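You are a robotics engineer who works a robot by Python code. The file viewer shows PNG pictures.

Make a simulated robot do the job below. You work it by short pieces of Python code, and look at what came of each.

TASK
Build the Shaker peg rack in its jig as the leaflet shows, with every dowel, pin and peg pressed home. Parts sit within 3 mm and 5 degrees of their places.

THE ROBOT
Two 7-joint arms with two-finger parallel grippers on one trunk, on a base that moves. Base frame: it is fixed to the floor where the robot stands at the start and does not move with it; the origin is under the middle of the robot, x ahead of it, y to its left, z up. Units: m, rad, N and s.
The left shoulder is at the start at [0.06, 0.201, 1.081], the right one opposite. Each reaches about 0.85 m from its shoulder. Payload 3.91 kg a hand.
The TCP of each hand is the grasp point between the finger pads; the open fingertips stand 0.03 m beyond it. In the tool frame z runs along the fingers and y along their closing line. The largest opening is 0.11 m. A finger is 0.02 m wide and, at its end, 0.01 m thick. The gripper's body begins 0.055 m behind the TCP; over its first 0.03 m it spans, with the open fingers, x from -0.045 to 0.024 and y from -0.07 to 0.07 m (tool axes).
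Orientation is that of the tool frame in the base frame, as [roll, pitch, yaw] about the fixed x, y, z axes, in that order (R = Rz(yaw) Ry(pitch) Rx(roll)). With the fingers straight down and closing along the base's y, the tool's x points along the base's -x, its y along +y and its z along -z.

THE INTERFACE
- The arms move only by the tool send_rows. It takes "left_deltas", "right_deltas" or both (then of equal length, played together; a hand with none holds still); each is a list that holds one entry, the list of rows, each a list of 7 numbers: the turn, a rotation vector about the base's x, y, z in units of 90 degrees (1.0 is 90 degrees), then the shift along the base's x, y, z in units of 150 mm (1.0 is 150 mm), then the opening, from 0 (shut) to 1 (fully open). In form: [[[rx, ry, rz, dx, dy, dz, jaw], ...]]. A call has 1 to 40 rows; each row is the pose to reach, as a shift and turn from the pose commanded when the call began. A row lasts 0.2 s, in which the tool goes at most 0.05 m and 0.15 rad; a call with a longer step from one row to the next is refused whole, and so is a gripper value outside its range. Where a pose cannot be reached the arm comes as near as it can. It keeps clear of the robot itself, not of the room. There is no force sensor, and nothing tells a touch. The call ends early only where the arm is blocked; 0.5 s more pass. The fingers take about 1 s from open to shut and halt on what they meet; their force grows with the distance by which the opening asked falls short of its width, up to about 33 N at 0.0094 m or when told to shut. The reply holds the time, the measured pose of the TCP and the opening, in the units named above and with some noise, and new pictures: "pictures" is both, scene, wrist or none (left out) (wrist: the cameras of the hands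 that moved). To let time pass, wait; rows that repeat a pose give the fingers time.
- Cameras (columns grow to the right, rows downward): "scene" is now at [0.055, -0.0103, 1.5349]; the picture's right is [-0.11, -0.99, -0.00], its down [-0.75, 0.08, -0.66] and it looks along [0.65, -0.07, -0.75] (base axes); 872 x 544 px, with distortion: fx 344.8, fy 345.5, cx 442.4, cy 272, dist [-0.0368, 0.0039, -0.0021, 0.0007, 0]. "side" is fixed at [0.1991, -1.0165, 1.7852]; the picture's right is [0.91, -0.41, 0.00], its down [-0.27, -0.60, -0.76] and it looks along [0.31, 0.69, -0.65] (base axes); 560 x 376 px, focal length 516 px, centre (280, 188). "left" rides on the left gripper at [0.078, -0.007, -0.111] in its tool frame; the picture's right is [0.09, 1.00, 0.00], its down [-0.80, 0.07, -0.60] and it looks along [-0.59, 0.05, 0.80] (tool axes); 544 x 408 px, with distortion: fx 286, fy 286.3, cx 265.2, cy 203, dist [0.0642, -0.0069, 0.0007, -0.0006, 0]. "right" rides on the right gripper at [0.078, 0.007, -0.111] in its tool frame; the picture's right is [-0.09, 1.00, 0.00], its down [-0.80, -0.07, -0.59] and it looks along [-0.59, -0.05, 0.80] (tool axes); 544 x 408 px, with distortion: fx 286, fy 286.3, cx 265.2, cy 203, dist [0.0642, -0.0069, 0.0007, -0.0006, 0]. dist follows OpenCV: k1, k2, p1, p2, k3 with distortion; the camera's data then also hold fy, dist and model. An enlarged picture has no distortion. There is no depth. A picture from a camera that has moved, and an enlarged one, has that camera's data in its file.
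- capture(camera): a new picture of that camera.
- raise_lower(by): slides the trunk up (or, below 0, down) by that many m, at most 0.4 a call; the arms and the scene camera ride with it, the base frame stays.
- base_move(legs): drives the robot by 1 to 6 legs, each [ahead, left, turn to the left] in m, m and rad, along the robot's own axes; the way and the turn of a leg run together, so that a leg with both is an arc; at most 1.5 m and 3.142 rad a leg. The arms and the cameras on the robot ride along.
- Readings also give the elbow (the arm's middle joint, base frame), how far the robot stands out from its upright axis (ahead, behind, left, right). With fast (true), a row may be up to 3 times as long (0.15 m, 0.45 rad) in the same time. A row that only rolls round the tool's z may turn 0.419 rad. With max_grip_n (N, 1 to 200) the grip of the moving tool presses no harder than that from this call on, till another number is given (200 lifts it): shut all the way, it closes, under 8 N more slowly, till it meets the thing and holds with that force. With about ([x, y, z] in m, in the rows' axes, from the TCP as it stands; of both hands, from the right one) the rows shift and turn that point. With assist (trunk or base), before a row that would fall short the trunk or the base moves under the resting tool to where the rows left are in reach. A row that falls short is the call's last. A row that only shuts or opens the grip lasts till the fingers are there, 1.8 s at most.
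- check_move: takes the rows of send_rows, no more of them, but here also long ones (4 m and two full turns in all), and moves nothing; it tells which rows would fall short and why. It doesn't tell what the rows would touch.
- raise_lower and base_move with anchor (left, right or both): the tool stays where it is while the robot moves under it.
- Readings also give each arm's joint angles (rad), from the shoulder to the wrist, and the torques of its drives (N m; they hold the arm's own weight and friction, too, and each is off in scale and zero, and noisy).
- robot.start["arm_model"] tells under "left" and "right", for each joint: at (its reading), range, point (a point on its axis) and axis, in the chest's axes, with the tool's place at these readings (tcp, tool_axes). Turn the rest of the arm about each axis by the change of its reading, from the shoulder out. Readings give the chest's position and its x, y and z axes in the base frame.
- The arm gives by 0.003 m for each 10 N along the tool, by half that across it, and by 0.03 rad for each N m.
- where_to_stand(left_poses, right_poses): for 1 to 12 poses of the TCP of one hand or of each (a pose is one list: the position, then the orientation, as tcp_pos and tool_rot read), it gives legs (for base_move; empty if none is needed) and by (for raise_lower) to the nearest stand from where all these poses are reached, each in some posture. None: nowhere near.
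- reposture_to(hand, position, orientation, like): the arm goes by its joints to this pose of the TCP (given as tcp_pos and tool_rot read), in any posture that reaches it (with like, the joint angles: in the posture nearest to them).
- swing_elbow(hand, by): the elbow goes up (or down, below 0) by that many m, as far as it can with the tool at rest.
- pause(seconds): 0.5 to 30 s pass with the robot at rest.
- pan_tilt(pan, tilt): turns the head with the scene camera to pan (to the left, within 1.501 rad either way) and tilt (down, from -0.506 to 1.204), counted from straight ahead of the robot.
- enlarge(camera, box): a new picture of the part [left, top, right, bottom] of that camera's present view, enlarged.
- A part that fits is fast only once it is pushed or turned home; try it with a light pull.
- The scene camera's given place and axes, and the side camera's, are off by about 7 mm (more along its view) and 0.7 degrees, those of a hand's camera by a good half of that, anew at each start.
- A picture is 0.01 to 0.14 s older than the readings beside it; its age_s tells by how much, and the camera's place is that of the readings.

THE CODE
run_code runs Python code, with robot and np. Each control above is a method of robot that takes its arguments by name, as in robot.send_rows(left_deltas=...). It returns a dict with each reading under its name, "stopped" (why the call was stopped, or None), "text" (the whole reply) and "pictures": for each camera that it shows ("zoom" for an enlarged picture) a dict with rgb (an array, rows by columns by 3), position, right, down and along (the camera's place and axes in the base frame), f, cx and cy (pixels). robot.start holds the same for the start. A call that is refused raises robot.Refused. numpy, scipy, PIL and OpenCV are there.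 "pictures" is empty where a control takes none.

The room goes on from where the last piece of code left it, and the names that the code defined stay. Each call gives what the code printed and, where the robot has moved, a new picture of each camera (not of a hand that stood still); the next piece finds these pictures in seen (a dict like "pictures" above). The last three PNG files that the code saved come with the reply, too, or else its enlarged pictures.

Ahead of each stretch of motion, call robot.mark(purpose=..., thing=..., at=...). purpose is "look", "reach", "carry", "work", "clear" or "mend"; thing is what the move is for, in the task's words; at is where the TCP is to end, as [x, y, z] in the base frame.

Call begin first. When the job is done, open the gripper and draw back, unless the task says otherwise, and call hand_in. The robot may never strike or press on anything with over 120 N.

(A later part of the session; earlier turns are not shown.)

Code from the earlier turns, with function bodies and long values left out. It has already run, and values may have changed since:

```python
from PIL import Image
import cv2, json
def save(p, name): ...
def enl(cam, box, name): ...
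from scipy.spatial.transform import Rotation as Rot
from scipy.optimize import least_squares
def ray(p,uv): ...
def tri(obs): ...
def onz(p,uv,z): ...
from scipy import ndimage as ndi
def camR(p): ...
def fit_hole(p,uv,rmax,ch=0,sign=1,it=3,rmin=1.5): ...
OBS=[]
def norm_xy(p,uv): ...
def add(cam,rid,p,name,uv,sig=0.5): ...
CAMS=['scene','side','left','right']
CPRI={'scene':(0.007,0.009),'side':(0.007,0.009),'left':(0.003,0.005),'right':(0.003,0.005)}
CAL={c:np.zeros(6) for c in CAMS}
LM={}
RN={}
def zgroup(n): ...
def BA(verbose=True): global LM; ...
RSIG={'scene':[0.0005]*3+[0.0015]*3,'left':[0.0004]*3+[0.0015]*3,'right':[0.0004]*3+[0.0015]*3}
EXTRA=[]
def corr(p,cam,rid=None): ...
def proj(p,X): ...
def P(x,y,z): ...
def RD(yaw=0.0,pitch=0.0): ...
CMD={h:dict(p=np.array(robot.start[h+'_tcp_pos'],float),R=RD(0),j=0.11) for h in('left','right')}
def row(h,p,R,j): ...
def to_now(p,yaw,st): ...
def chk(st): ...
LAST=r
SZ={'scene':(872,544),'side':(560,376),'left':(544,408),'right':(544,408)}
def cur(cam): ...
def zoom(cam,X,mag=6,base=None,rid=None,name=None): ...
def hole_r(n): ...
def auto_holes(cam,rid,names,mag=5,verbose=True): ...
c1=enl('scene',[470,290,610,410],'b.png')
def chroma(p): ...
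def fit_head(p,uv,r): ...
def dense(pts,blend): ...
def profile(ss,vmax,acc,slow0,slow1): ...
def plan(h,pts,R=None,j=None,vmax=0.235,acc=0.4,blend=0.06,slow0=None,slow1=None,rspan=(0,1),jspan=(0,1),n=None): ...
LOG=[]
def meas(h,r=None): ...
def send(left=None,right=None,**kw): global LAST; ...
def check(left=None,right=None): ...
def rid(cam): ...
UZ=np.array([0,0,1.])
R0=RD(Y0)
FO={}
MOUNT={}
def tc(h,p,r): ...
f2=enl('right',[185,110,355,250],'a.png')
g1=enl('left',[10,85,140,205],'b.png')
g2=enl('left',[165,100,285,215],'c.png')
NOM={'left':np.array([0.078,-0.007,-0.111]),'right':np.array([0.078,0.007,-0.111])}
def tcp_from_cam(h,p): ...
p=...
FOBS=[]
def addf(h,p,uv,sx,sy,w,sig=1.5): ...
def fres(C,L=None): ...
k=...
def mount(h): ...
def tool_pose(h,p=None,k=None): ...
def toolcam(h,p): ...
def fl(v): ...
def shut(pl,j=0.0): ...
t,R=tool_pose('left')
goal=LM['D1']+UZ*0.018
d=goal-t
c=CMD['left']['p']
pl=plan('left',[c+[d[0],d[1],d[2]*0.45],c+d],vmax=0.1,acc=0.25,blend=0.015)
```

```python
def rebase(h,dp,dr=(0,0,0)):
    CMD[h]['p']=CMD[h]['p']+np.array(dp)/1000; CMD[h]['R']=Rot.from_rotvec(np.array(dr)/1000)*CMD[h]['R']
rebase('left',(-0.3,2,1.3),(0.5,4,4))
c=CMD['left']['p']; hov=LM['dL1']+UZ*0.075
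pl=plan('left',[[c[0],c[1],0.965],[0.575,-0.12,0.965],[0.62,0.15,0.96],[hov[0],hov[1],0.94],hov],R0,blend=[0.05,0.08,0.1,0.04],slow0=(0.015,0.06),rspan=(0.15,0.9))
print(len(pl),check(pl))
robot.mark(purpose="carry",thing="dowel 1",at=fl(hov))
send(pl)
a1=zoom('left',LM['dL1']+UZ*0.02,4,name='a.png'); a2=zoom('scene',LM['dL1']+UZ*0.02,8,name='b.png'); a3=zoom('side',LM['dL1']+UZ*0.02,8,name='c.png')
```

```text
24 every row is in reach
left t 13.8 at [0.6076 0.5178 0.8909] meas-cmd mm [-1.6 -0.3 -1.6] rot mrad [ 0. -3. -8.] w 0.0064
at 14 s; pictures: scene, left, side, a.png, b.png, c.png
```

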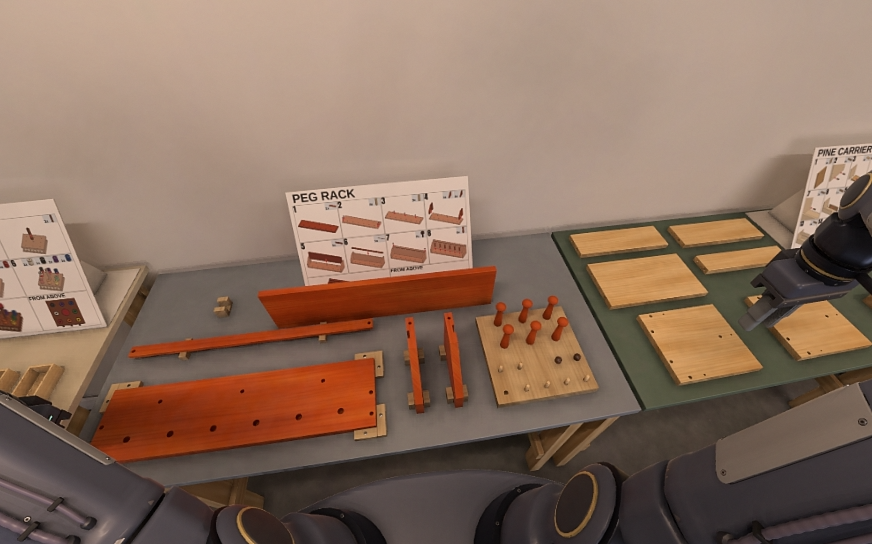

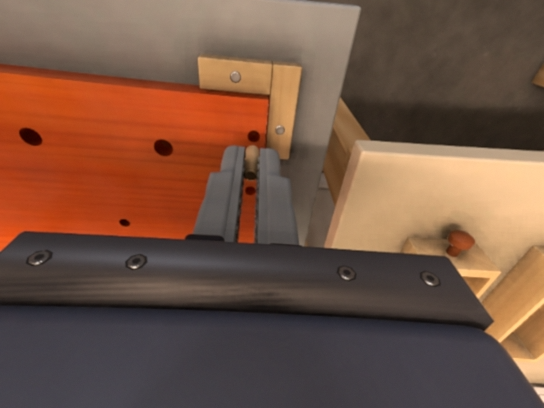

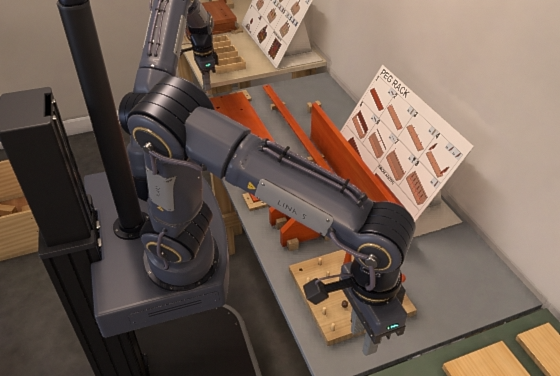

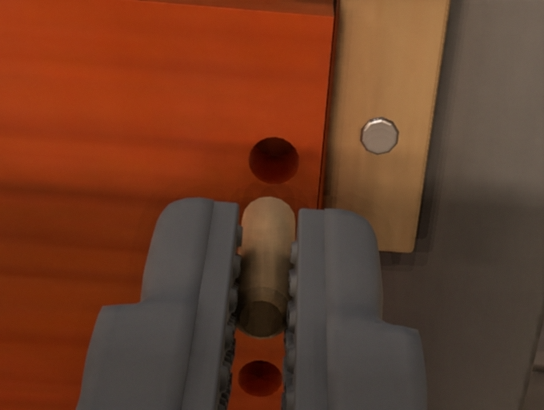

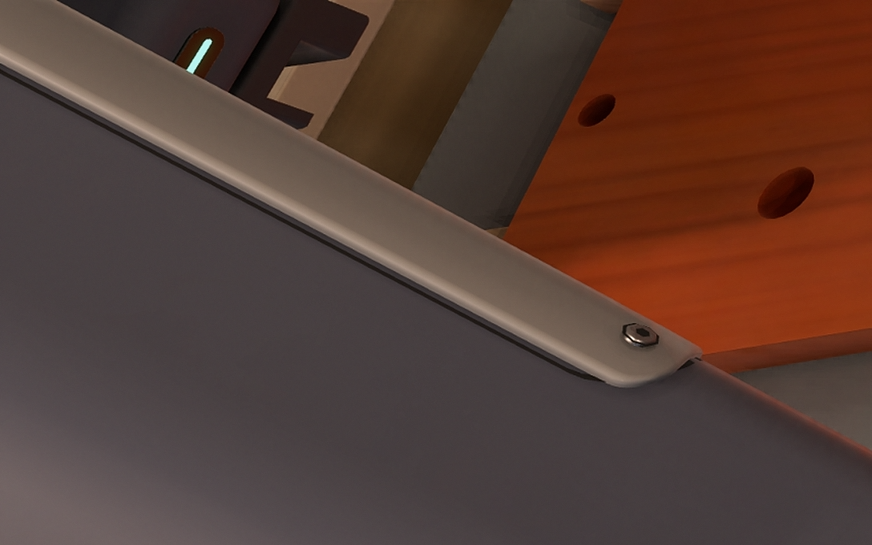

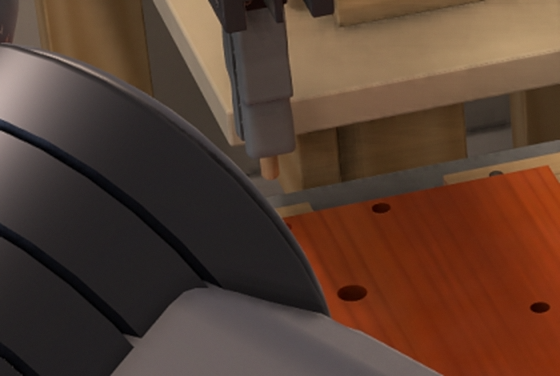

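```python
def auto_holes(cam,k,names,mag=5,verbose=True,tol=0.006):
    base=cur(cam); W,Hh=SZ[cam]; out={}
    for n in names:
        if (LM[n]-base['position'])@base['along']<0.05: continue
        u,v=proj(corr(base,cam,k),LM[n])
        if not(8<u<W-8 and 8<v<Hh-8): continue
        dist=np.linalg.norm(LM[n]-base['position'])
        m=min(mag,max(2,35/(hole_r(n)*base['f']/dist)))
        p=zoom(cam,LM[n],m,base,k); q=corr(p,cam,k); uv=proj(q,LM[n])
        th=np.linspace(0,2*np.pi,24,endpoint=False); ring=proj(q,LM[n]+hole_r(n)*np.c_[np.cos(th),np.sin(th),0*th])-uv
        rp=np.linalg.norm(ring,axis=1); im=np.log(ndi.gaussian_filter(p['rgb'][:,:,0].astype(float),1)+10)
        S=tol*p['f']/dist; g=np.arange(-S,S+.1,max(1,S/20)); gx,gy=np.meshgrid(g,g); sc_=0
        for d in ring:
            sc_=sc_+np.clip(ndi.map_coordinates(im,[uv[1]+gy+d[1]*1.3,uv[0]+gx+d[0]*1.3],order=1,mode='nearest')-ndi.map_coordinates(im,[uv[1]+gy+d[1]*.7,uv[0]+gx+d[0]*.7],order=1,mode='nearest'),-0.5,0.5)
        i=np.argmax(sc_); x,y=uv[0]+gx.ravel()[i],uv[1]+gy.ravel()[i]
        try: c,ab,e,kp=fit_hole(p,(x,y),rp.max()*1.35+1,rmin=rp.min()*0.7)
        except Exception as ex: print(n,'fail'); continue
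        dia=2*hole_r(n)*np.sqrt(ab[0]*ab[1]/4/rp.max()/rp.min())
        ok=e<0.3 and kp>0.7 and 0.85<dia/2/hole_r(n)<1.15
        if verbose: print(cam,n,'off mm',((onz(q,c,LM[n][2])-LM[n])[:2]*1000).round(1),'dia %.2f'%(dia*1000),round(e,2),round(kp,2),ok)
        if ok and not any(o['rid']==k and o['lm']==n for o in OBS): add(cam,k,p,n,c,0.4)
        if ok: out[n]=(p,c)
    return out
LM['rL']=np.array([0.8235,0.506,0.8246])
auto_holes('left',rid('left'),['dL1','dL2','p1','p2','s1'])
auto_holes('scene',rid('scene'),['dL2','p1','p2','p3','p4','p5','p6','s1','s2','s3','dR1','dR2','tA','tB','rR','rL'])
auto_holes('side','side0',['dL2','p1','rL'],6)
BA()
a1=zoom('left',LM['dL1']+UZ*0.03,6,name='a.png')
enl('scene',[285,200,385,285],'b.png'); enl('scene',[375,190,480,280],'c.png');
```

```text
left dL1 off mm [ 1.5 -0.5] dia 8.49 0.15 0.97 True
left dL2 off mm [ 1.5 -0.5] dia 8.46 0.17 0.88 True
left p1 off mm [ 1.5 -0.7] dia 12.84 0.16 1.0 True
left p2 off mm [ 1.6 -1.2] dia 12.87 0.18 0.99 True
left s1 off mm [ 1.8 -0.9] dia 8.47 0.09 1.0 True
scene dL2 off mm [ 0.1 -0. ] dia 8.42 0.1 1.0 True
scene p1 off mm [-0. -0.] dia 12.83 0.12 0.96 True
scene p2 off mm [ 0.  -0.1] dia 12.83 0.1 1.0 True
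scene p3 off mm [ 0.  -0.1] dia 12.86 0.06 1.0 True
scene p4 off mm [-0.  -0.1] dia 12.89 0.05 1.0 True
scene p5 off mm [-0.  -0.1] dia 12.90 0.07 1.0 True
scene p6 off mm [-0.1 -0.1] dia 12.88 0.06 1.0 True
scene s1 off mm [ 0.1 -0.1] dia 8.44 0.06 1.0 True
scene s2 off mm [ 0.  -0.1] dia 8.46 0.04 1.0 True
scene s3 off mm [-0.  -0.1] dia 8.51 0.04 1.0 True
scene dR1 off mm [-0.1 -0.1] dia 8.54 0.05 1.0 True
scene dR2 off mm [-0.1 -0.1] dia 8.51 0.04 1.0 True
scene tA off mm [-0.1 -0. ] dia 6.52 0.03 1.0 True
scene tB off mm [-0.  -0.2] dia 6.53 0.03 1.0 True
scene rR off mm [-0.  -0.1] dia 7.81 0.03 1.0 True
scene rL off mm [-0.   0.9] dia 7.72 0.07 1.0 True
side dL2 off mm [ 0.1 -1.1] dia 8.08 0.11 0.96 True
side p1 off mm [ 0.1 -1.1] dia 12.53 0.09 1.0 True
side rL off mm [-0.1 -0.1] dia 7.39 0.08 1.0 True
rms 0.31453067254514255 n 154
scene [ 1.9733  5.1323  9.9018  5.4921 -2.7673 -4.7686] +- [0.9 1.2 0.8 1.6 1.2 1. ]
side [-0.6756  2.1376  9.4199 -7.4082 -3.8414 -2.0335] +- [1.8 1.6 1.8 1.1 1.3 1.6]
left [ 6.7854  0.7012  1.0706  0.2507  6.475  -0.3607] +- [0.3 0.3 0.4 1.7 1.4 1.1]
right [-1.9443 -5.0427 -7.9657 -3.5931 -1.0634 -0.655 ] +- [0.4 0.4 0.4 2.3 2.2 1.5]
D1 [ 0.5688 -0.3045  0.8392] [0.6 0.5 0.7]
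D2 [ 0.5668 -0.3485  0.8392] [0.6 0.5 0.7]
D3 [ 0.5645 -0.3925  0.8392] [0.6 0.6 0.7]
D4 [ 0.5622 -0.4364  0.8392] [0.6 0.6 0.7]
D5 [ 0.56   -0.48    0.8392] [0.7 0.7 0.7]
D6 [ 0.6187 -0.3069  0.8392] [0.6 0.5 0.7]
D7 [ 0.6166 -0.3509  0.8392] [0.7 0.6 0.7]
G1 [ 0.6769 -0.3358  0.8873] [0.6 0.5 0.7]
G2 [ 0.6737 -0.3977  0.8873] [0.6 0.6 0.7]
G3 [ 0.6707 -0.4596  0.8873] [0.7 0.6 0.7]
G4 [ 0.7367 -0.3388  0.8873] [0.7 0.5 0.7]
G5 [ 0.7337 -0.4007  0.8873] [0.7 0.6 0.7]
G6 [ 0.7305 -0.4626  0.8873] [0.7 0.6 0.7]
N1 [ 0.6118 -0.4385  0.8295] [0.8 0.7 1. ]
N2 [ 0.6097 -0.4827  0.8295] [0.8 0.7 1.1]
dL1 [0.6099 0.5178 0.8179] [0.7 0.7 0.6]
dL2 [0.6548 0.5154 0.8179] [0.7 0.7 0.6]
dR1 [ 0.5827 -0.025   0.8179] [0.5 0.4 0.6]
dR2 [ 0.6276 -0.0272  0.8179] [0.5 0.4 0.6]
p1 [0.6207 0.4552 0.8179] [0.6 0.6 0.6]
p2 [0.6165 0.3714 0.8179] [0.6 0.6 0.6]
p3 [0.6123 0.2876 0.8179] [0.6 0.5 0.6]
p4 [0.6081 0.2039 0.8179] [0.5 0.5 0.6]
p5 [0.6039 0.12   0.8179] [0.5 0.4 0.6]
p6 [0.5997 0.0362 0.8179] [0.5 0.4 0.6]
rL [0.824  0.5065 0.825 ] [1.  1.1 1.1]
rR [ 0.797  -0.0358  0.8249] [0.7 0.5 0.8]
s1 [0.6901 0.4117 0.8179] [0.7 0.6 0.6]
s2 [0.6815 0.2421 0.8179] [0.6 0.5 0.6]
s3 [0.6731 0.0725 0.8179] [0.5 0.4 0.6]
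tA [ 0.7035 -0.1291  0.9358] [0.5 0.4 0.6]
tB [ 0.6995 -0.2089  0.9358] [0.5 0.5 0.6]
at 14 s; pictures: a.png, b.png, c.png
```

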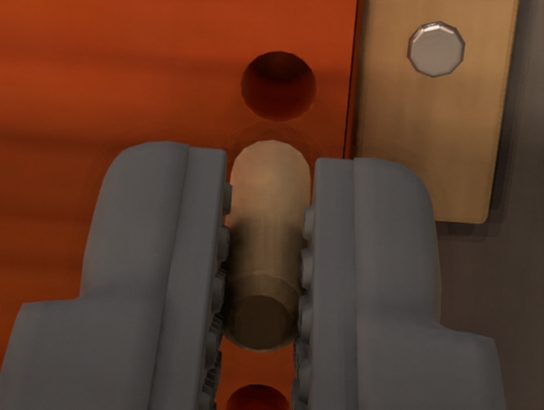

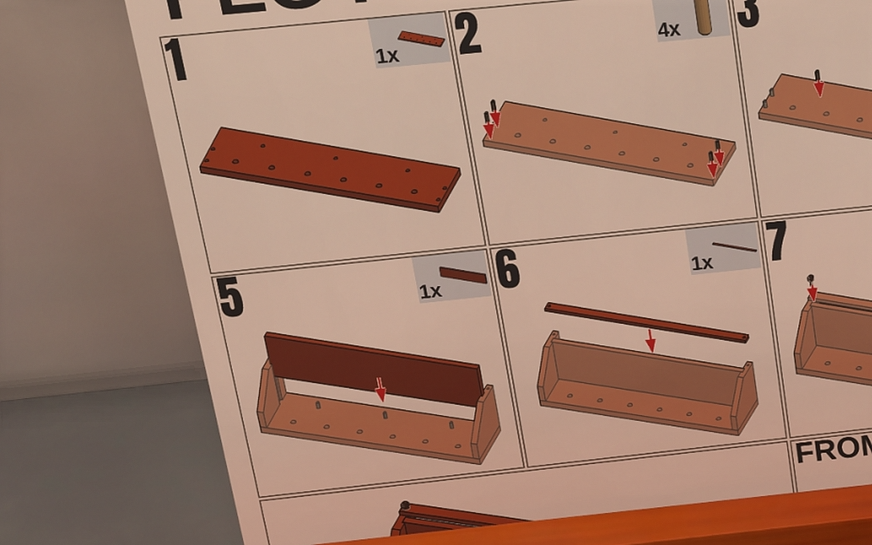

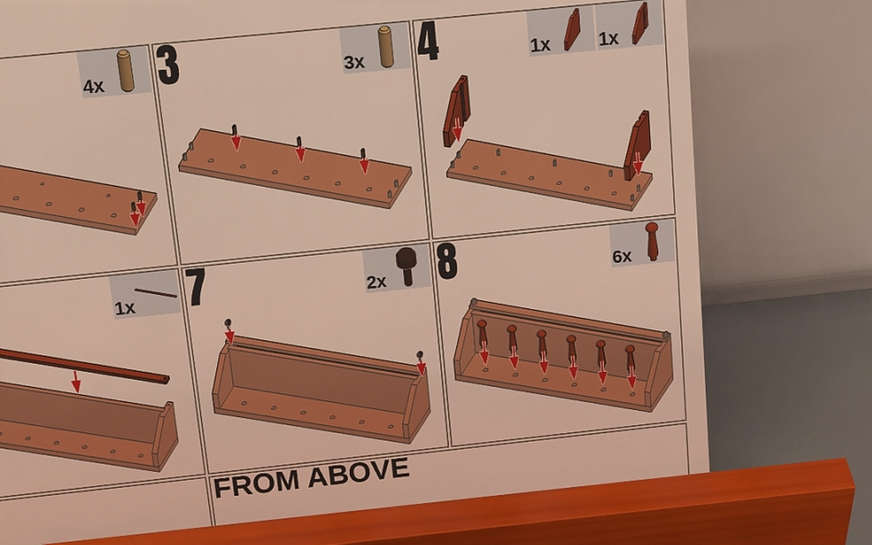

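```python
def circ(c,r,ax=(0,0,1),n=48):
    ax=np.array(ax,float);ax/=np.linalg.norm(ax); a=np.cross(ax,[0,1,0.]);a/=np.linalg.norm(a);b=np.cross(ax,a); th=np.linspace(0,2*np.pi,n)
    return np.array(c)+r*(np.outer(np.cos(th),a)+np.outer(np.sin(th),b))
def draw(p,curves,name,scale=2,gain=1.0,col=(0,255,0)):
    im=np.clip(p['rgb']*gain,0,255).astype(np.uint8); im=cv2.resize(im,None,fx=scale,fy=scale,interpolation=cv2.INTER_CUBIC)
    for q,X in curves:
        uv=(np.atleast_2d(proj(q,X))+0.5)*scale-0.5
        cv2.polylines(im,[np.round(uv*16).astype(np.int32)],False,col,1,cv2.LINE_AA,4)
    Image.fromarray(im).save(name)
def dowel_curves(top,ax,L=0.030,ch=0.0012):
    ax=np.array(ax,float); return [circ(top,0.004-ch,ax),circ(top+ax*ch,0.004,ax),circ(top+ax*(L-ch),0.004,ax),circ(top+ax*L,0.004-ch,ax)]
T=toolcam('left',a1)
top=onz(T,(262,320),0.018); print('top in tool',top)
k=rid('left'); q=corr(a1,'left',k); t,R=tool_pose('left'); print(t,R.as_euler('xyz'))
draw(a1,[(T,c) for c in dowel_curves(top,[0,0,1])]+[(q,circ(LM['dL1'],0.00425))],'a.png',gain=1.4)
s3=zoom('side',LM['dL1']+UZ*0.035,14); qs=corr(s3,'side')
fing=[np.array([[-.01,sy,0],[-.01,sy,.03],[.01,sy,.03],[.01,sy,0]]) for sy in(-0.004,)]
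draw(s3,[(qs,t+R.apply(c)) for c in dowel_curves(top,[0,0,1])[2:]+fing],'b.png')
```

```text
top in tool [0.     0.0001 0.018 ]
[0.6073 0.5179 0.8917] [-3.1411  0.0031  3.0839]
at 14 s; pictures: a.png, b.png
```

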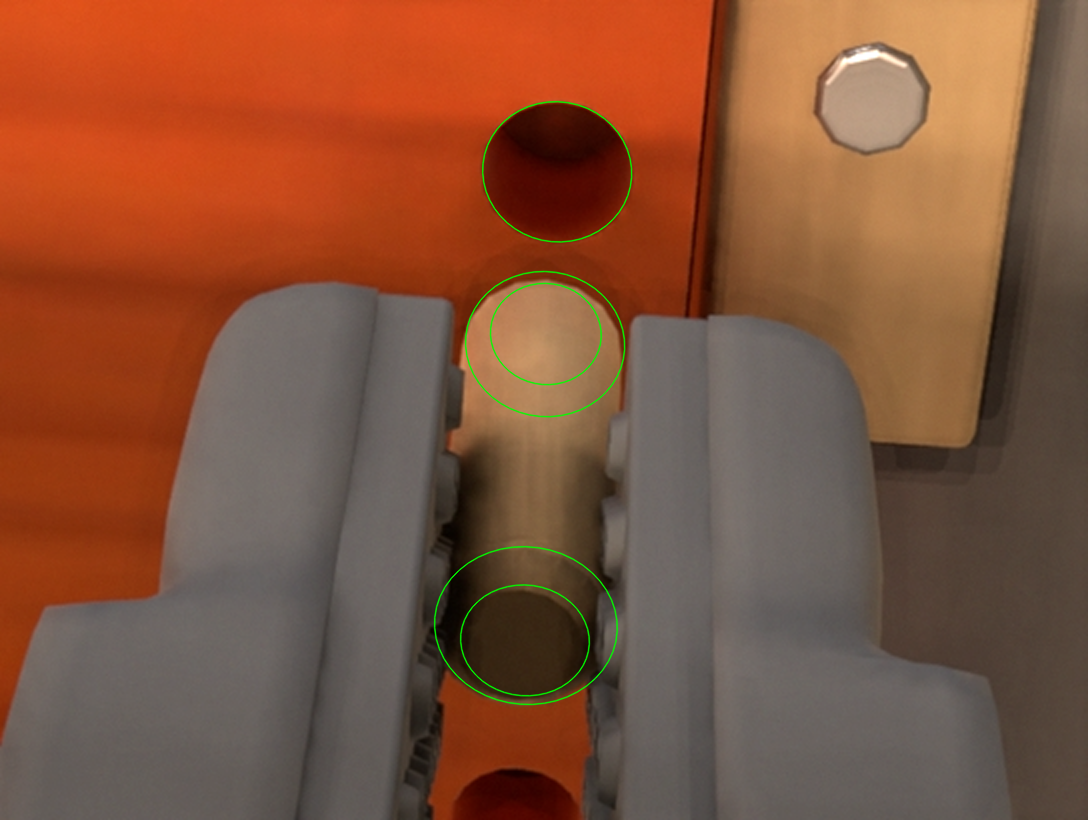

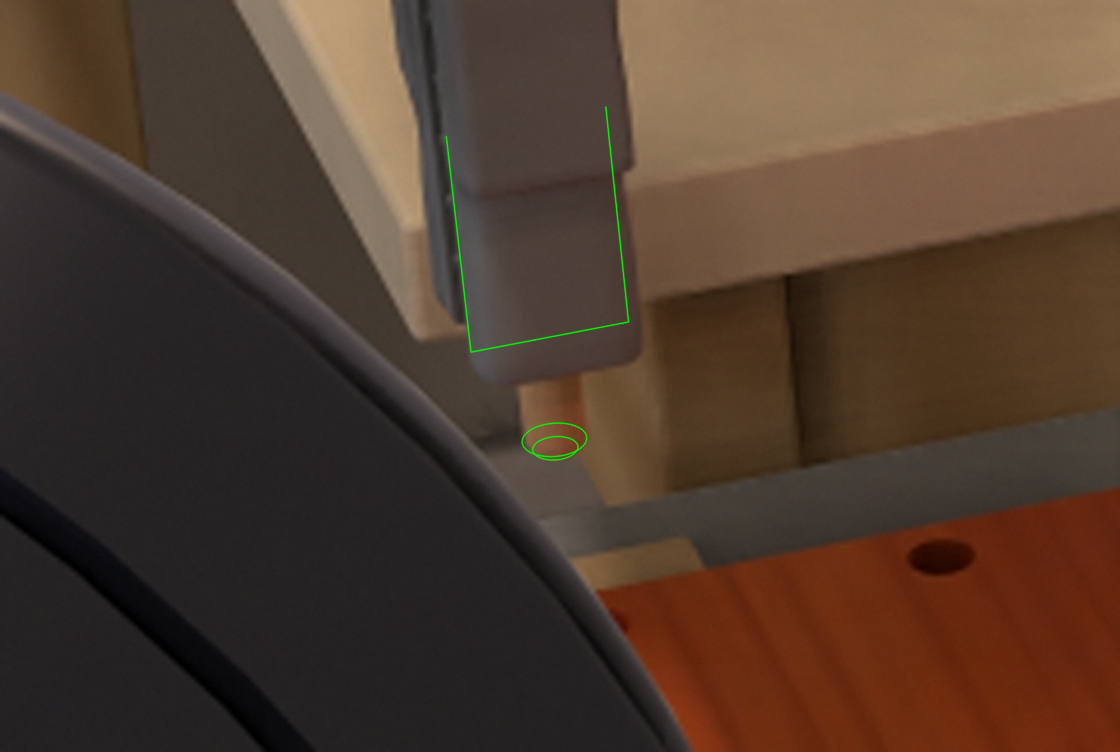

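```python
def insert_plan(h,tip_tool,hole,depth,extra,t,R,clear=0.006,v=0.03,level=True):
    c=CMD[h]; dR=(RD(np.arctan2(-R.as_matrix()[1,0],-R.as_matrix()[0,0]))*R.inv()) if level else Rot.identity()
    Rn=dR*R; d=hole-(t+Rn.apply(tip_tool)); print('tip to hole mm',(d*1000).round(1))
    tot=clear+depth+extra
    pl=plan(h,[c['p']+d+UZ*(clear+0.003),c['p']+d-UZ*(depth+extra)],dR*c['R'],vmax=0.08,acc=0.25,blend=0.004,slow1=(tot,v),rspan=(0,0.4))
    return pl
tip=np.array([-0.0002,-0.0001,0.048])
pl=insert_plan('left',tip,LM['dL1'],0.012,0.005,t,R)
for x in pl: print(x[0])
robot.mark(purpose="work",thing="dowel 1, pressed into the board",at=fl(LM['dL1']+UZ*0.036))
r=send(pl); print(r['left_joint torques'], LOG[-2]['left_joint torques'])
a1=zoom('left',LM['dL1']+UZ*0.005,6,name='a.png'); s3=zoom('side',LM['dL1']+UZ*0.02,14,name='b.png')
t,R=tool_pose('left'); print(t,R.as_euler('xyz'))
```

```text
tip to hole mm [  2.5   0.  -25.8]
[0.6098 0.5181 0.8882]
[0.6114 0.5181 0.8769]
[0.6116 0.5181 0.8701]
[0.6116 0.5181 0.8645]
[0.6116 0.5181 0.859 ]
[0.6116 0.5181 0.8534]
[0.6116 0.5181 0.8497]
left t 15.4 at [0.6097 0.5178 0.8578] meas-cmd mm [-1.9 -0.3  8.1] rot mrad [  6. -10.  -5.] w 0.0064
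[-1.5, -10.08, 0.39, -2.05, 0.05, -0.16, -0.09] [-3.39, -18.08, -0.09, -4.81, -0.05, -0.07, -0.06]
[0.6116 0.5187 0.8579] [3.1356 0.0054 3.0857]
at 15 s; pictures: scene, left, side, a.png, b.png
```

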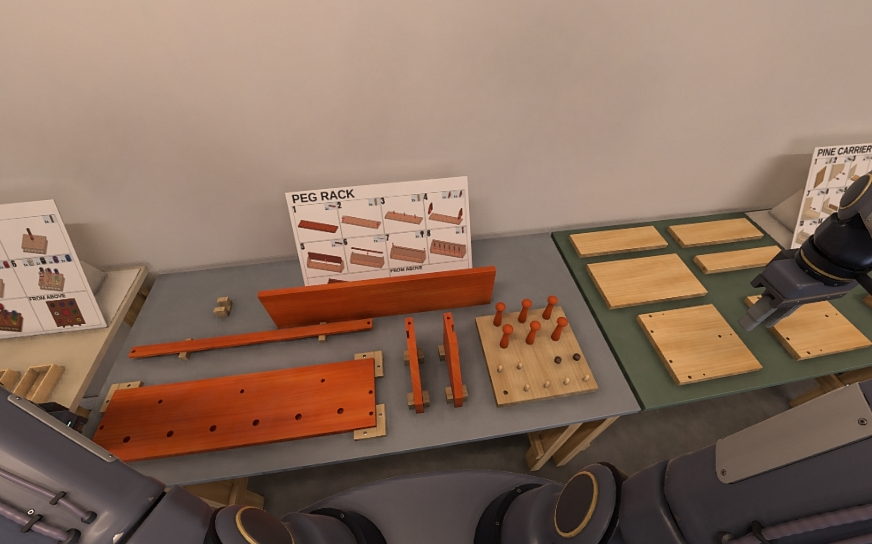

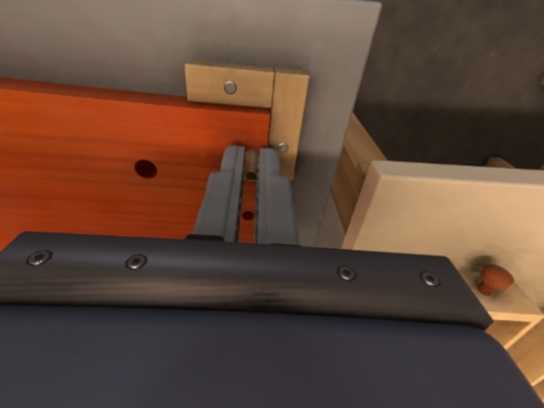

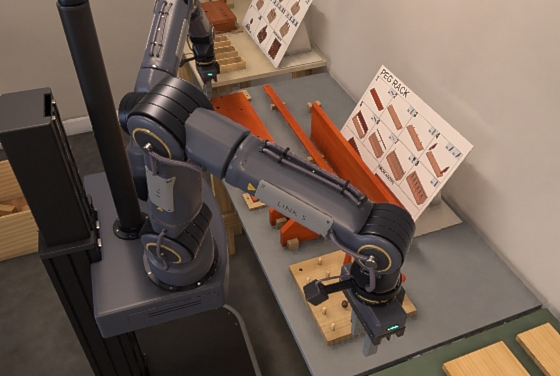

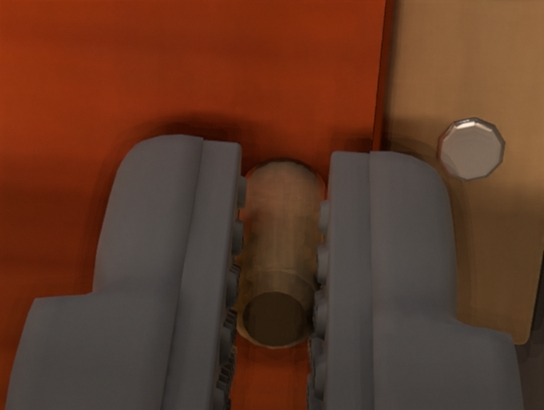

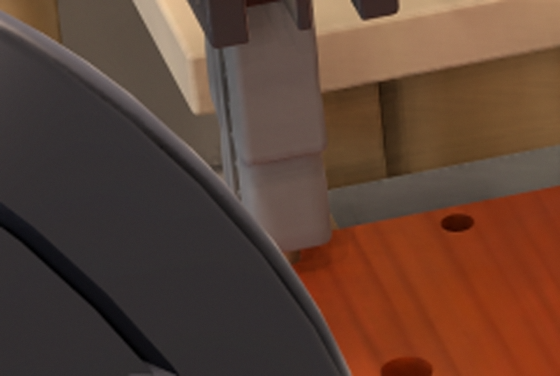

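```python
def locate(h,names,extra=None,verbose=False):
    """refine this reading's camera pose on known holes (others fixed)"""
    k=rid(h); auto_holes(h,k,names,verbose=verbose)
    os_=[o for o in OBS if o['rid']==k]
    if not os_: print('no landmarks'); return tool_pose(h)
    sg=np.array(RSIG[h])*np.array([1.3,1.3,1.3,1.3,1.3,1.3])
    def f(x):
        D=CAL[h]+x; e=[]
        for o in os_:
            q=Rot.from_rotvec(D[3:]).inv().apply(o['R'].T@(LM[o['lm']]-o['pos'])-D[:3]); e+=list((q[:2]/q[2]-o['xy'])/np.hypot(o['sig'],0.00008/q[2]))
        return np.r_[e,x/sg]
    s=least_squares(f,np.zeros(6),x_scale=1e-3); RN[k]=s.x
    t,R=tool_pose(h); print(k,[o['lm'] for o in os_],'fix',(s.x*1000).round(1),'res',np.abs(s.fun[:-6]).max().round(1),'tcp',t,R.as_euler('xyz'))
    return t,R
t,R=locate('left',['p1','p2','s1','dL2'],verbose=True)
T=toolcam('left',a1); print(onz(T,(273,319),0.018))
draw(a1,[(T,c) for c in dowel_curves([0,0.0001,0.018],[0,0,1],ch=0.0015)]+[(corr(a1,'left',rid('left')),circ(LM['dL1'],0.00425))],'a.png',gain=1.6)
print(r['text'])
```

```text
left p1 off mm [1.8 0.8] dia 12.76 0.15 0.94 True
left s1 off mm [-6.2  4.7] dia 12.60 3.72 0.75 False
left dL2 off mm [1.9 1. ] dia 8.46 0.15 0.88 True
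left14 ['p1', 'dL2'] fix [-0.8 -1.3 -0.5  1.1 -0.8  0.4] res 0.2 tcp [0.6102 0.5177 0.8574] [3.1362 0.0043 3.085 ]
[-0.0004 -0.0002  0.018 ]
t: 15.4
left_tcp_pos: [0.6097, 0.5178, 0.8578]
left_tool_rot: [3.135, 0.007, 3.086]
left_gripper_width: 0.0064
left_joint angles: [0.82, 0.672, -0.417, 1.386, 0.148, 0.803, -1.157]
left_joint torques: [-1.5, -10.08, 0.39, -2.05, 0.05, -0.16, -0.09]
left_elbow: [0.5052, 0.3162, 1.2761]
right_tcp_pos: [0.4978, -0.6595, 1.1014]
right_tool_rot: [3.141, -0.001, 3.088]
right_gripper_width: 0.0284
right_joint angles: [0.621, 0.051, -0.183, 1.557, -0.241, 1.286, -0.81]
right_joint torques: [-1.55, -9.89, 1.31, -6.3, 0.01, 0.02, 0.06]
right_elbow: [0.3053, -0.4301, 1.3922]
left joints allow a turn about the tool's z of: [2.443, -4.712]
trunk travel left (down, up): [-0.525, 0.065]
robot x, y, heading: [0.2625, -0.0999, -0.095]
stands out: [0.344, 0.287, 0.704, 0.592]
chest position: [0.2605, -0.0994, 1.0801]
chest axes: [[0.9952, -0.098, -0.0006], [0.098, 0.9952, 0.0008], [0.0005, -0.0008, 1.0]]
head pan, tilt: [-0.112, 0.852]
at 15 s; pictures: a.png
```

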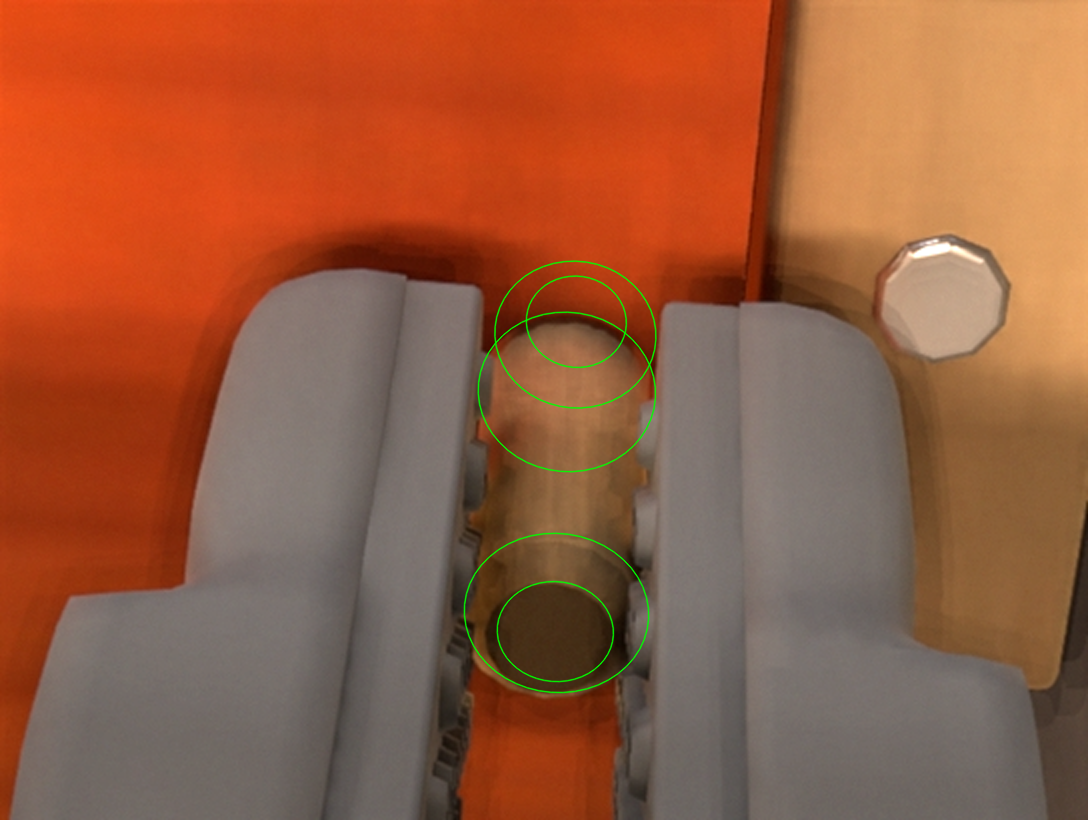

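```python
robot.mark(purpose="work",thing="dowel 1, pressed home",at=fl(LM['dL1']+UZ*0.036))
c=CMD['left']['p']
r=send(plan('left',[c-UZ*0.007],vmax=0.02)); print(r['left_joint torques'],r['chest position'],r['chest axes'])
t,R=locate('left',['p1','dL2'])
a1=zoom('left',LM['dL1']+UZ*0.005,6)
draw(a1,[(toolcam('left',a1),c) for c in dowel_curves([0,0.0001,0.018],[0,0,1],ch=0.0015)[:2]]+[(corr(a1,'left',rid('left')),circ(LM['dL1'],0.00425))],'a.png',gain=1.6)
```

```text
left t 16.3 at [0.6107 0.5171 0.8526] meas-cmd mm [-0.9 -1.   9.9] rot mrad [  6. -10.  -5.] w 0.0065
[-1.17, -8.59, 0.13, -0.99, 0.05, -0.33, -0.11] [0.2603, -0.0997, 1.0801] [[0.9952, -0.098, -0.0004], [0.098, 0.9952, 0.0011], [0.0003, -0.0012, 1.0]]
left15 ['p1', 'dL2'] fix [ 0.   0.1 -1.3 -0.2 -0.1  0.3] res 0.3 tcp [0.6102 0.5176 0.8519] [3.1358 0.0087 3.0858]
at 16 s; pictures: scene, left, side, a.png
```

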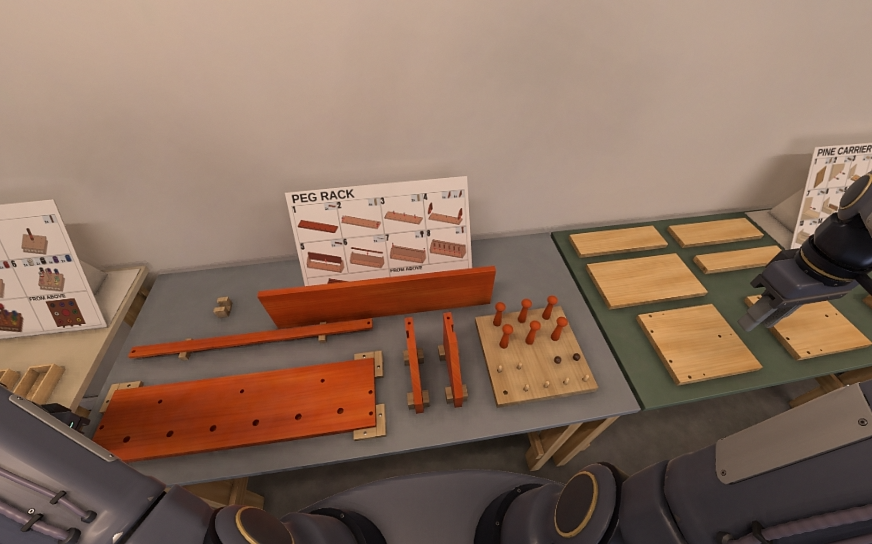

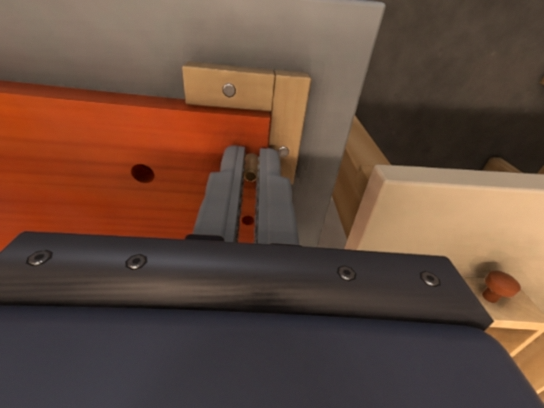

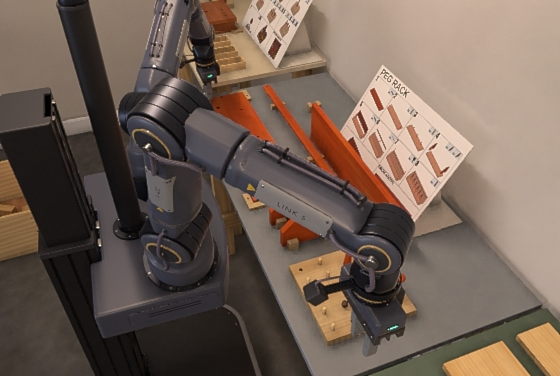

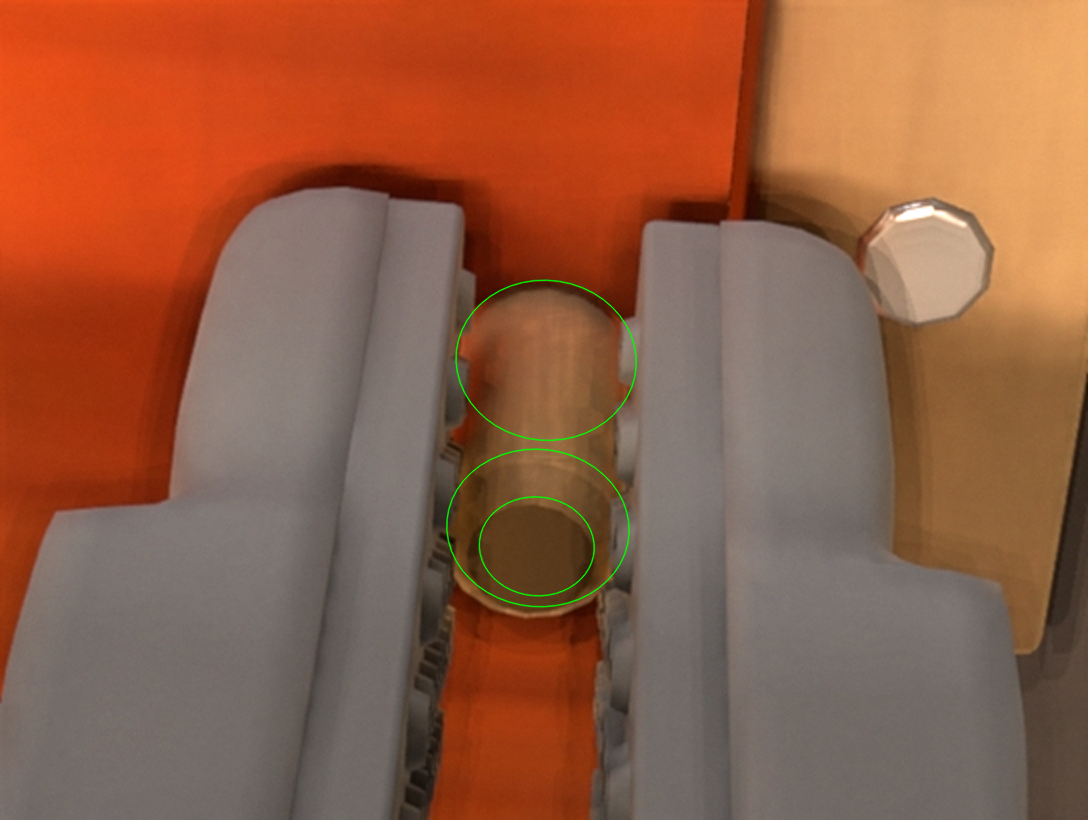

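```python
c=CMD['left']['p']
r=send(plan('left',[c-UZ*0.004],vmax=0.02)); print(r['left_joint torques'])
t,R=locate('left',['p1','dL2'])
a1=zoom('left',LM['dL1']+UZ*0.005,6)
draw(a1,[(corr(a1,'left',rid('left')),c) for c in dowel_curves(LM['dL1']+UZ*0.018,[0,0,-1],ch=0.0015)[:2]]+[(corr(a1,'left',rid('left')),circ(LM['dL1'],0.00425))],'a.png',gain=1.6)
```

```text
left t 17.0 at [0.6102 0.5171 0.8479] meas-cmd mm [-1.4 -1.   9.2] rot mrad [  6. -10.  -5.] w 0.0065
[-1.14, -8.1, 0.37, -0.89, 0.03, -0.28, -0.09]
left16 ['p1', 'dL2'] fix [-0.8 -0.5 -0.   0.5 -0.6  0.1] res 0.1 tcp [0.6104 0.5176 0.8483] [3.1359 0.0073 3.0861]
at 17 s; pictures: scene, left, side, a.png
```

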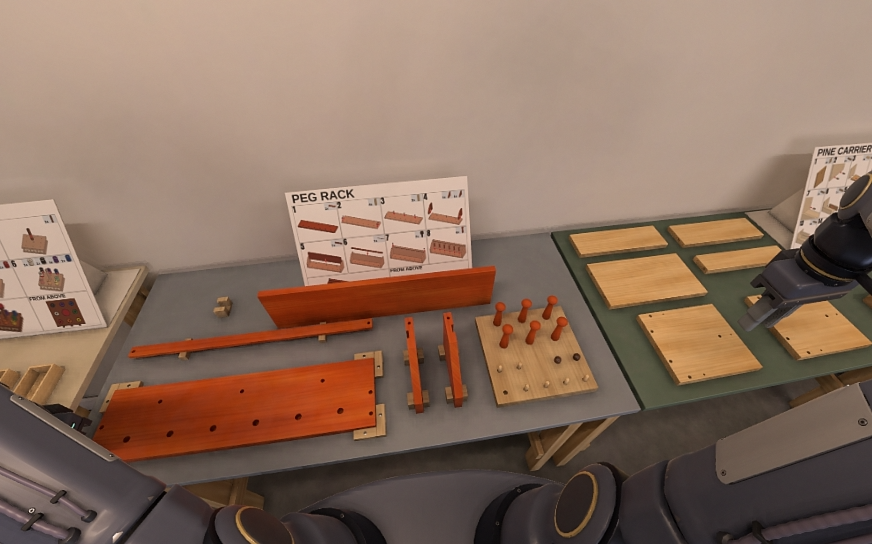

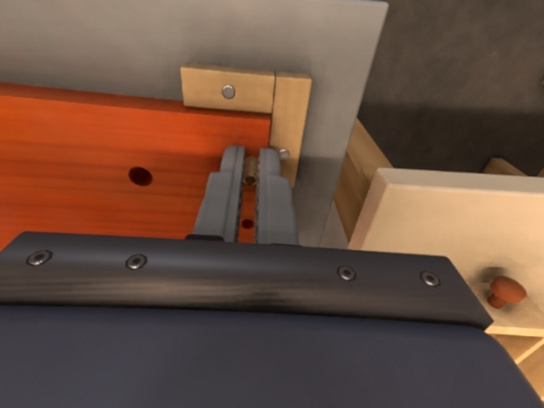

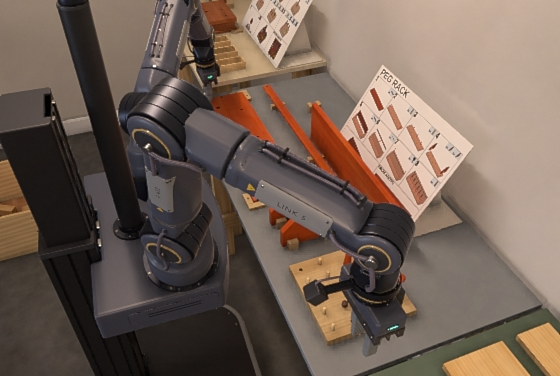

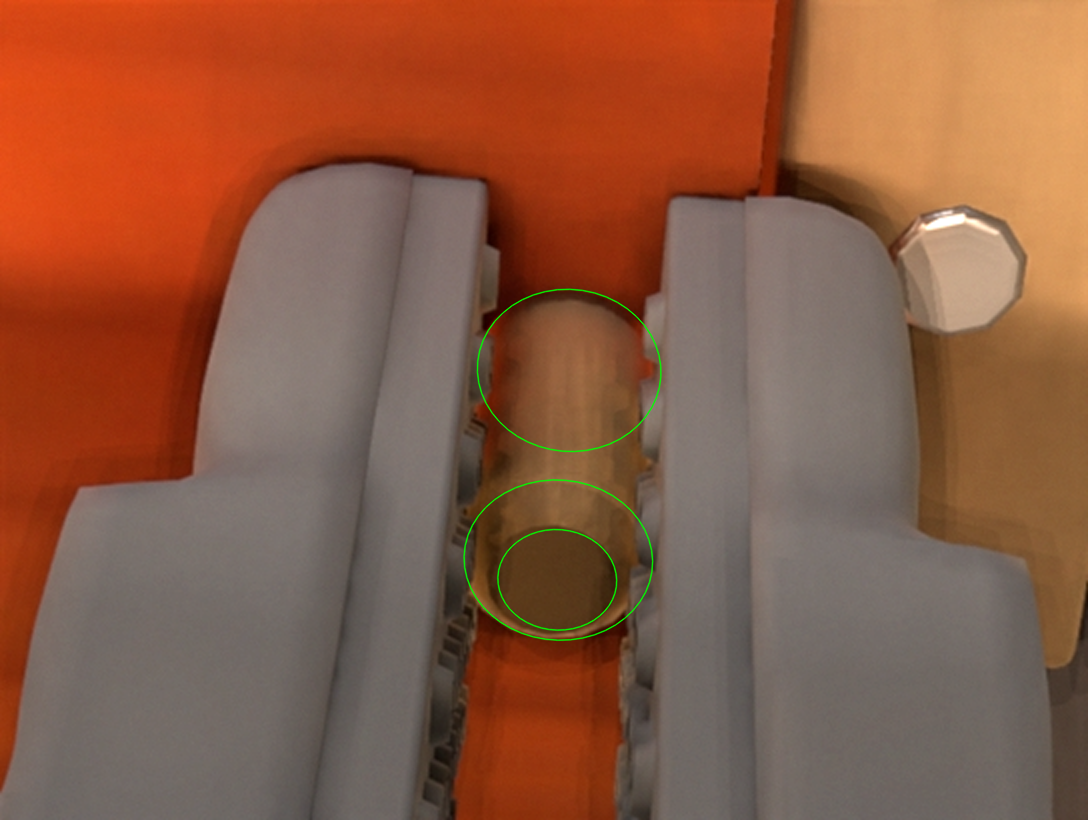

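```python
robot.mark(purpose="work",thing="dowel 1, light pull",at=fl(LM['dL1']+UZ*0.031))
c=CMD['left']['p']
r=send(plan('left',[c+UZ*0.015],vmax=0.04)); print(r['left_joint torques'])
t,R=locate('left',['p1','dL2'])
a1=zoom('left',LM['dL1']+UZ*0.005,6)
draw(a1,[(corr(a1,'left',rid('left')),c) for c in dowel_curves(LM['dL1']+UZ*0.018,[0,0,-1],ch=0.0015)[:2]]+[(corr(a1,'left',rid('left')),circ(LM['dL1'],0.00425))],'a.png',gain=1.6)
```

```text
left t 17.9 at [0.6107 0.5165 0.8518] meas-cmd mm [-0.9 -1.6 -1.9] rot mrad [ 2. -7. -4.] w 0.0064
[-2.96, -20.01, -0.28, -4.91, -0.03, 0.18, -0.14]
left17 ['p1', 'dL2'] fix [ 0.3 -2.4  2.8  2.3  0.6 -0.5] res 0.8 tcp [0.6103 0.5177 0.8489] [3.14   0.0021 3.0869]
at 18 s; pictures: scene, left, side, a.png
```

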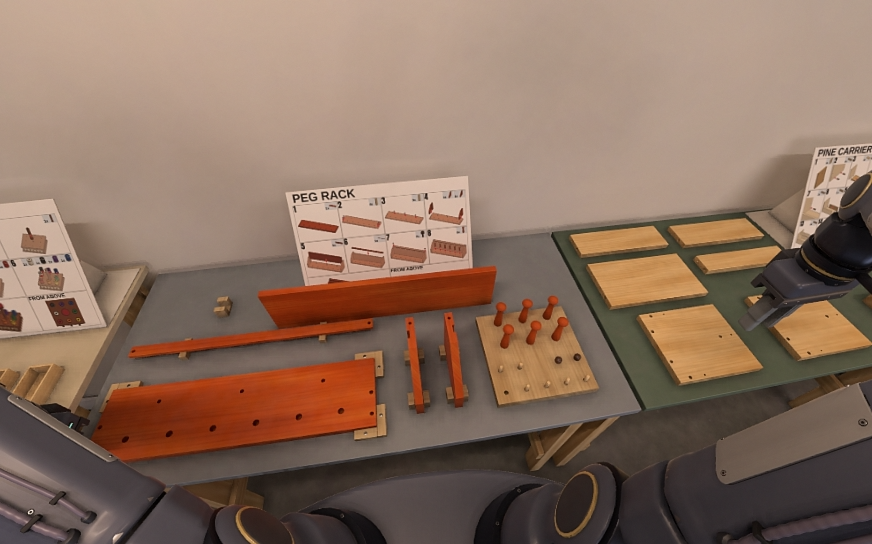

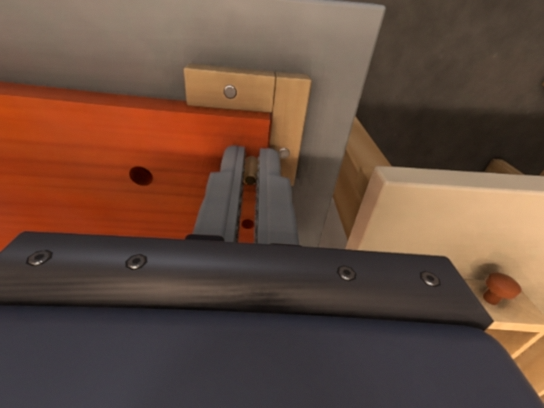

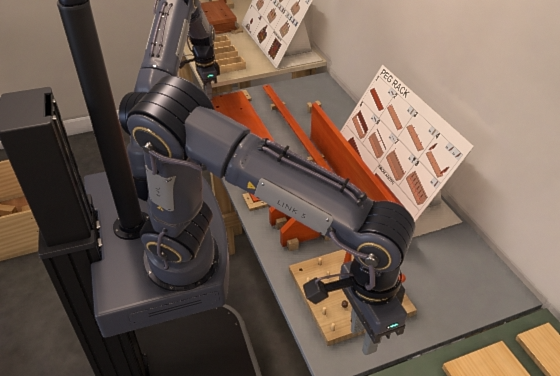

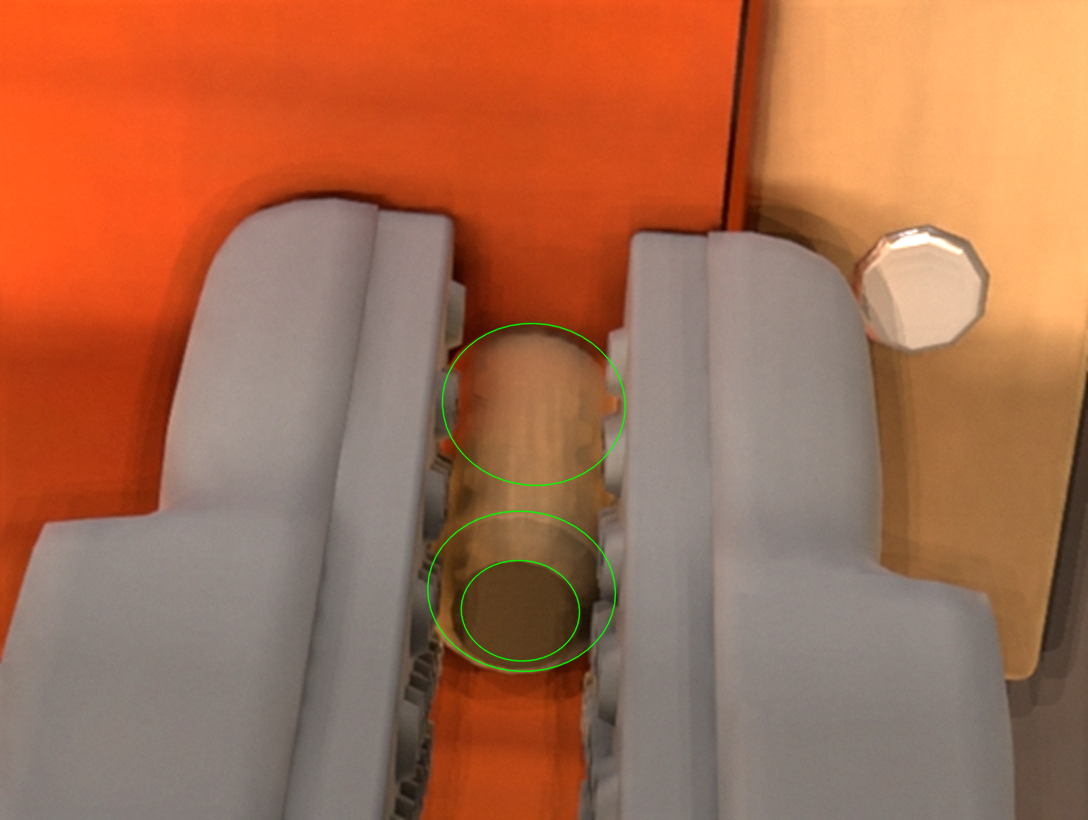

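```python
def release_rows(h,j,dz=0.0):
    c=CMD[h]; return [(c['p']+UZ*dz,c['R'],j)]
def plan_from(h,first,*a,**k):
    old=CMD[h]; CMD[h]=dict(p=first[-1][0],R=first[-1][1],j=first[-1][2])
    try: return first+plan(h,*a,**k)
    finally: CMD[h]=old
robot.mark(purpose="clear",thing="dowel 1",at=fl(CMD['left']['p']))
send(release_rows('left',0.026))
c=CMD['left']['p']; goal=LM['D6']+UZ*0.018
pl=plan('left',[[c[0],c[1],0.95],[0.62,0.0,1.0],[goal[0],goal[1],1.0],goal],R0,blend=[0.06,0.1,0.06],slow1=(0.015,0.06))
print(len(pl),check(pl)); print(np.array([x[0] for x in pl]))
```

```text
left t 18.6 at [0.61   0.5181 0.8543] meas-cmd mm [-1.6 -0.   0.6] rot mrad [ 2. -7. -4.] w 0.0256
26 every row is in reach
[[ 0.6116  0.5181  0.8613]
 [ 0.6116  0.5181  0.8841]
 [ 0.6117  0.5126  0.9215]
 [ 0.6122  0.4797  0.9513]
 [ 0.613   0.4344  0.9581]
 [ 0.6137  0.3888  0.9625]
 [ 0.6144  0.3431  0.9669]
 [ 0.6152  0.2975  0.9713]
 [ 0.6159  0.2518  0.9757]
 [ 0.6167  0.2062  0.9801]
 [ 0.6174  0.1605  0.9845]
 [ 0.6181  0.1149  0.9889]
 [ 0.6188  0.0692  0.9931]
 [ 0.6193  0.0235  0.9963]
 [ 0.6196 -0.0223  0.9985]
 [ 0.6197 -0.0682  0.9998]
 [ 0.6195 -0.114   1.    ]
 [ 0.6193 -0.1599  1.    ]
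 [ 0.6191 -0.2058  1.    ]
 [ 0.6189 -0.2516  0.9999]
 [ 0.6188 -0.2932  0.9836]
 [ 0.6187 -0.3069  0.9409]
 [ 0.6187 -0.3069  0.9014]
 [ 0.6187 -0.3069  0.877 ]
 [ 0.6187 -0.3069  0.8644]
 [ 0.6187 -0.3069  0.8572]]
at 19 s; pictures: scene, left, side
```

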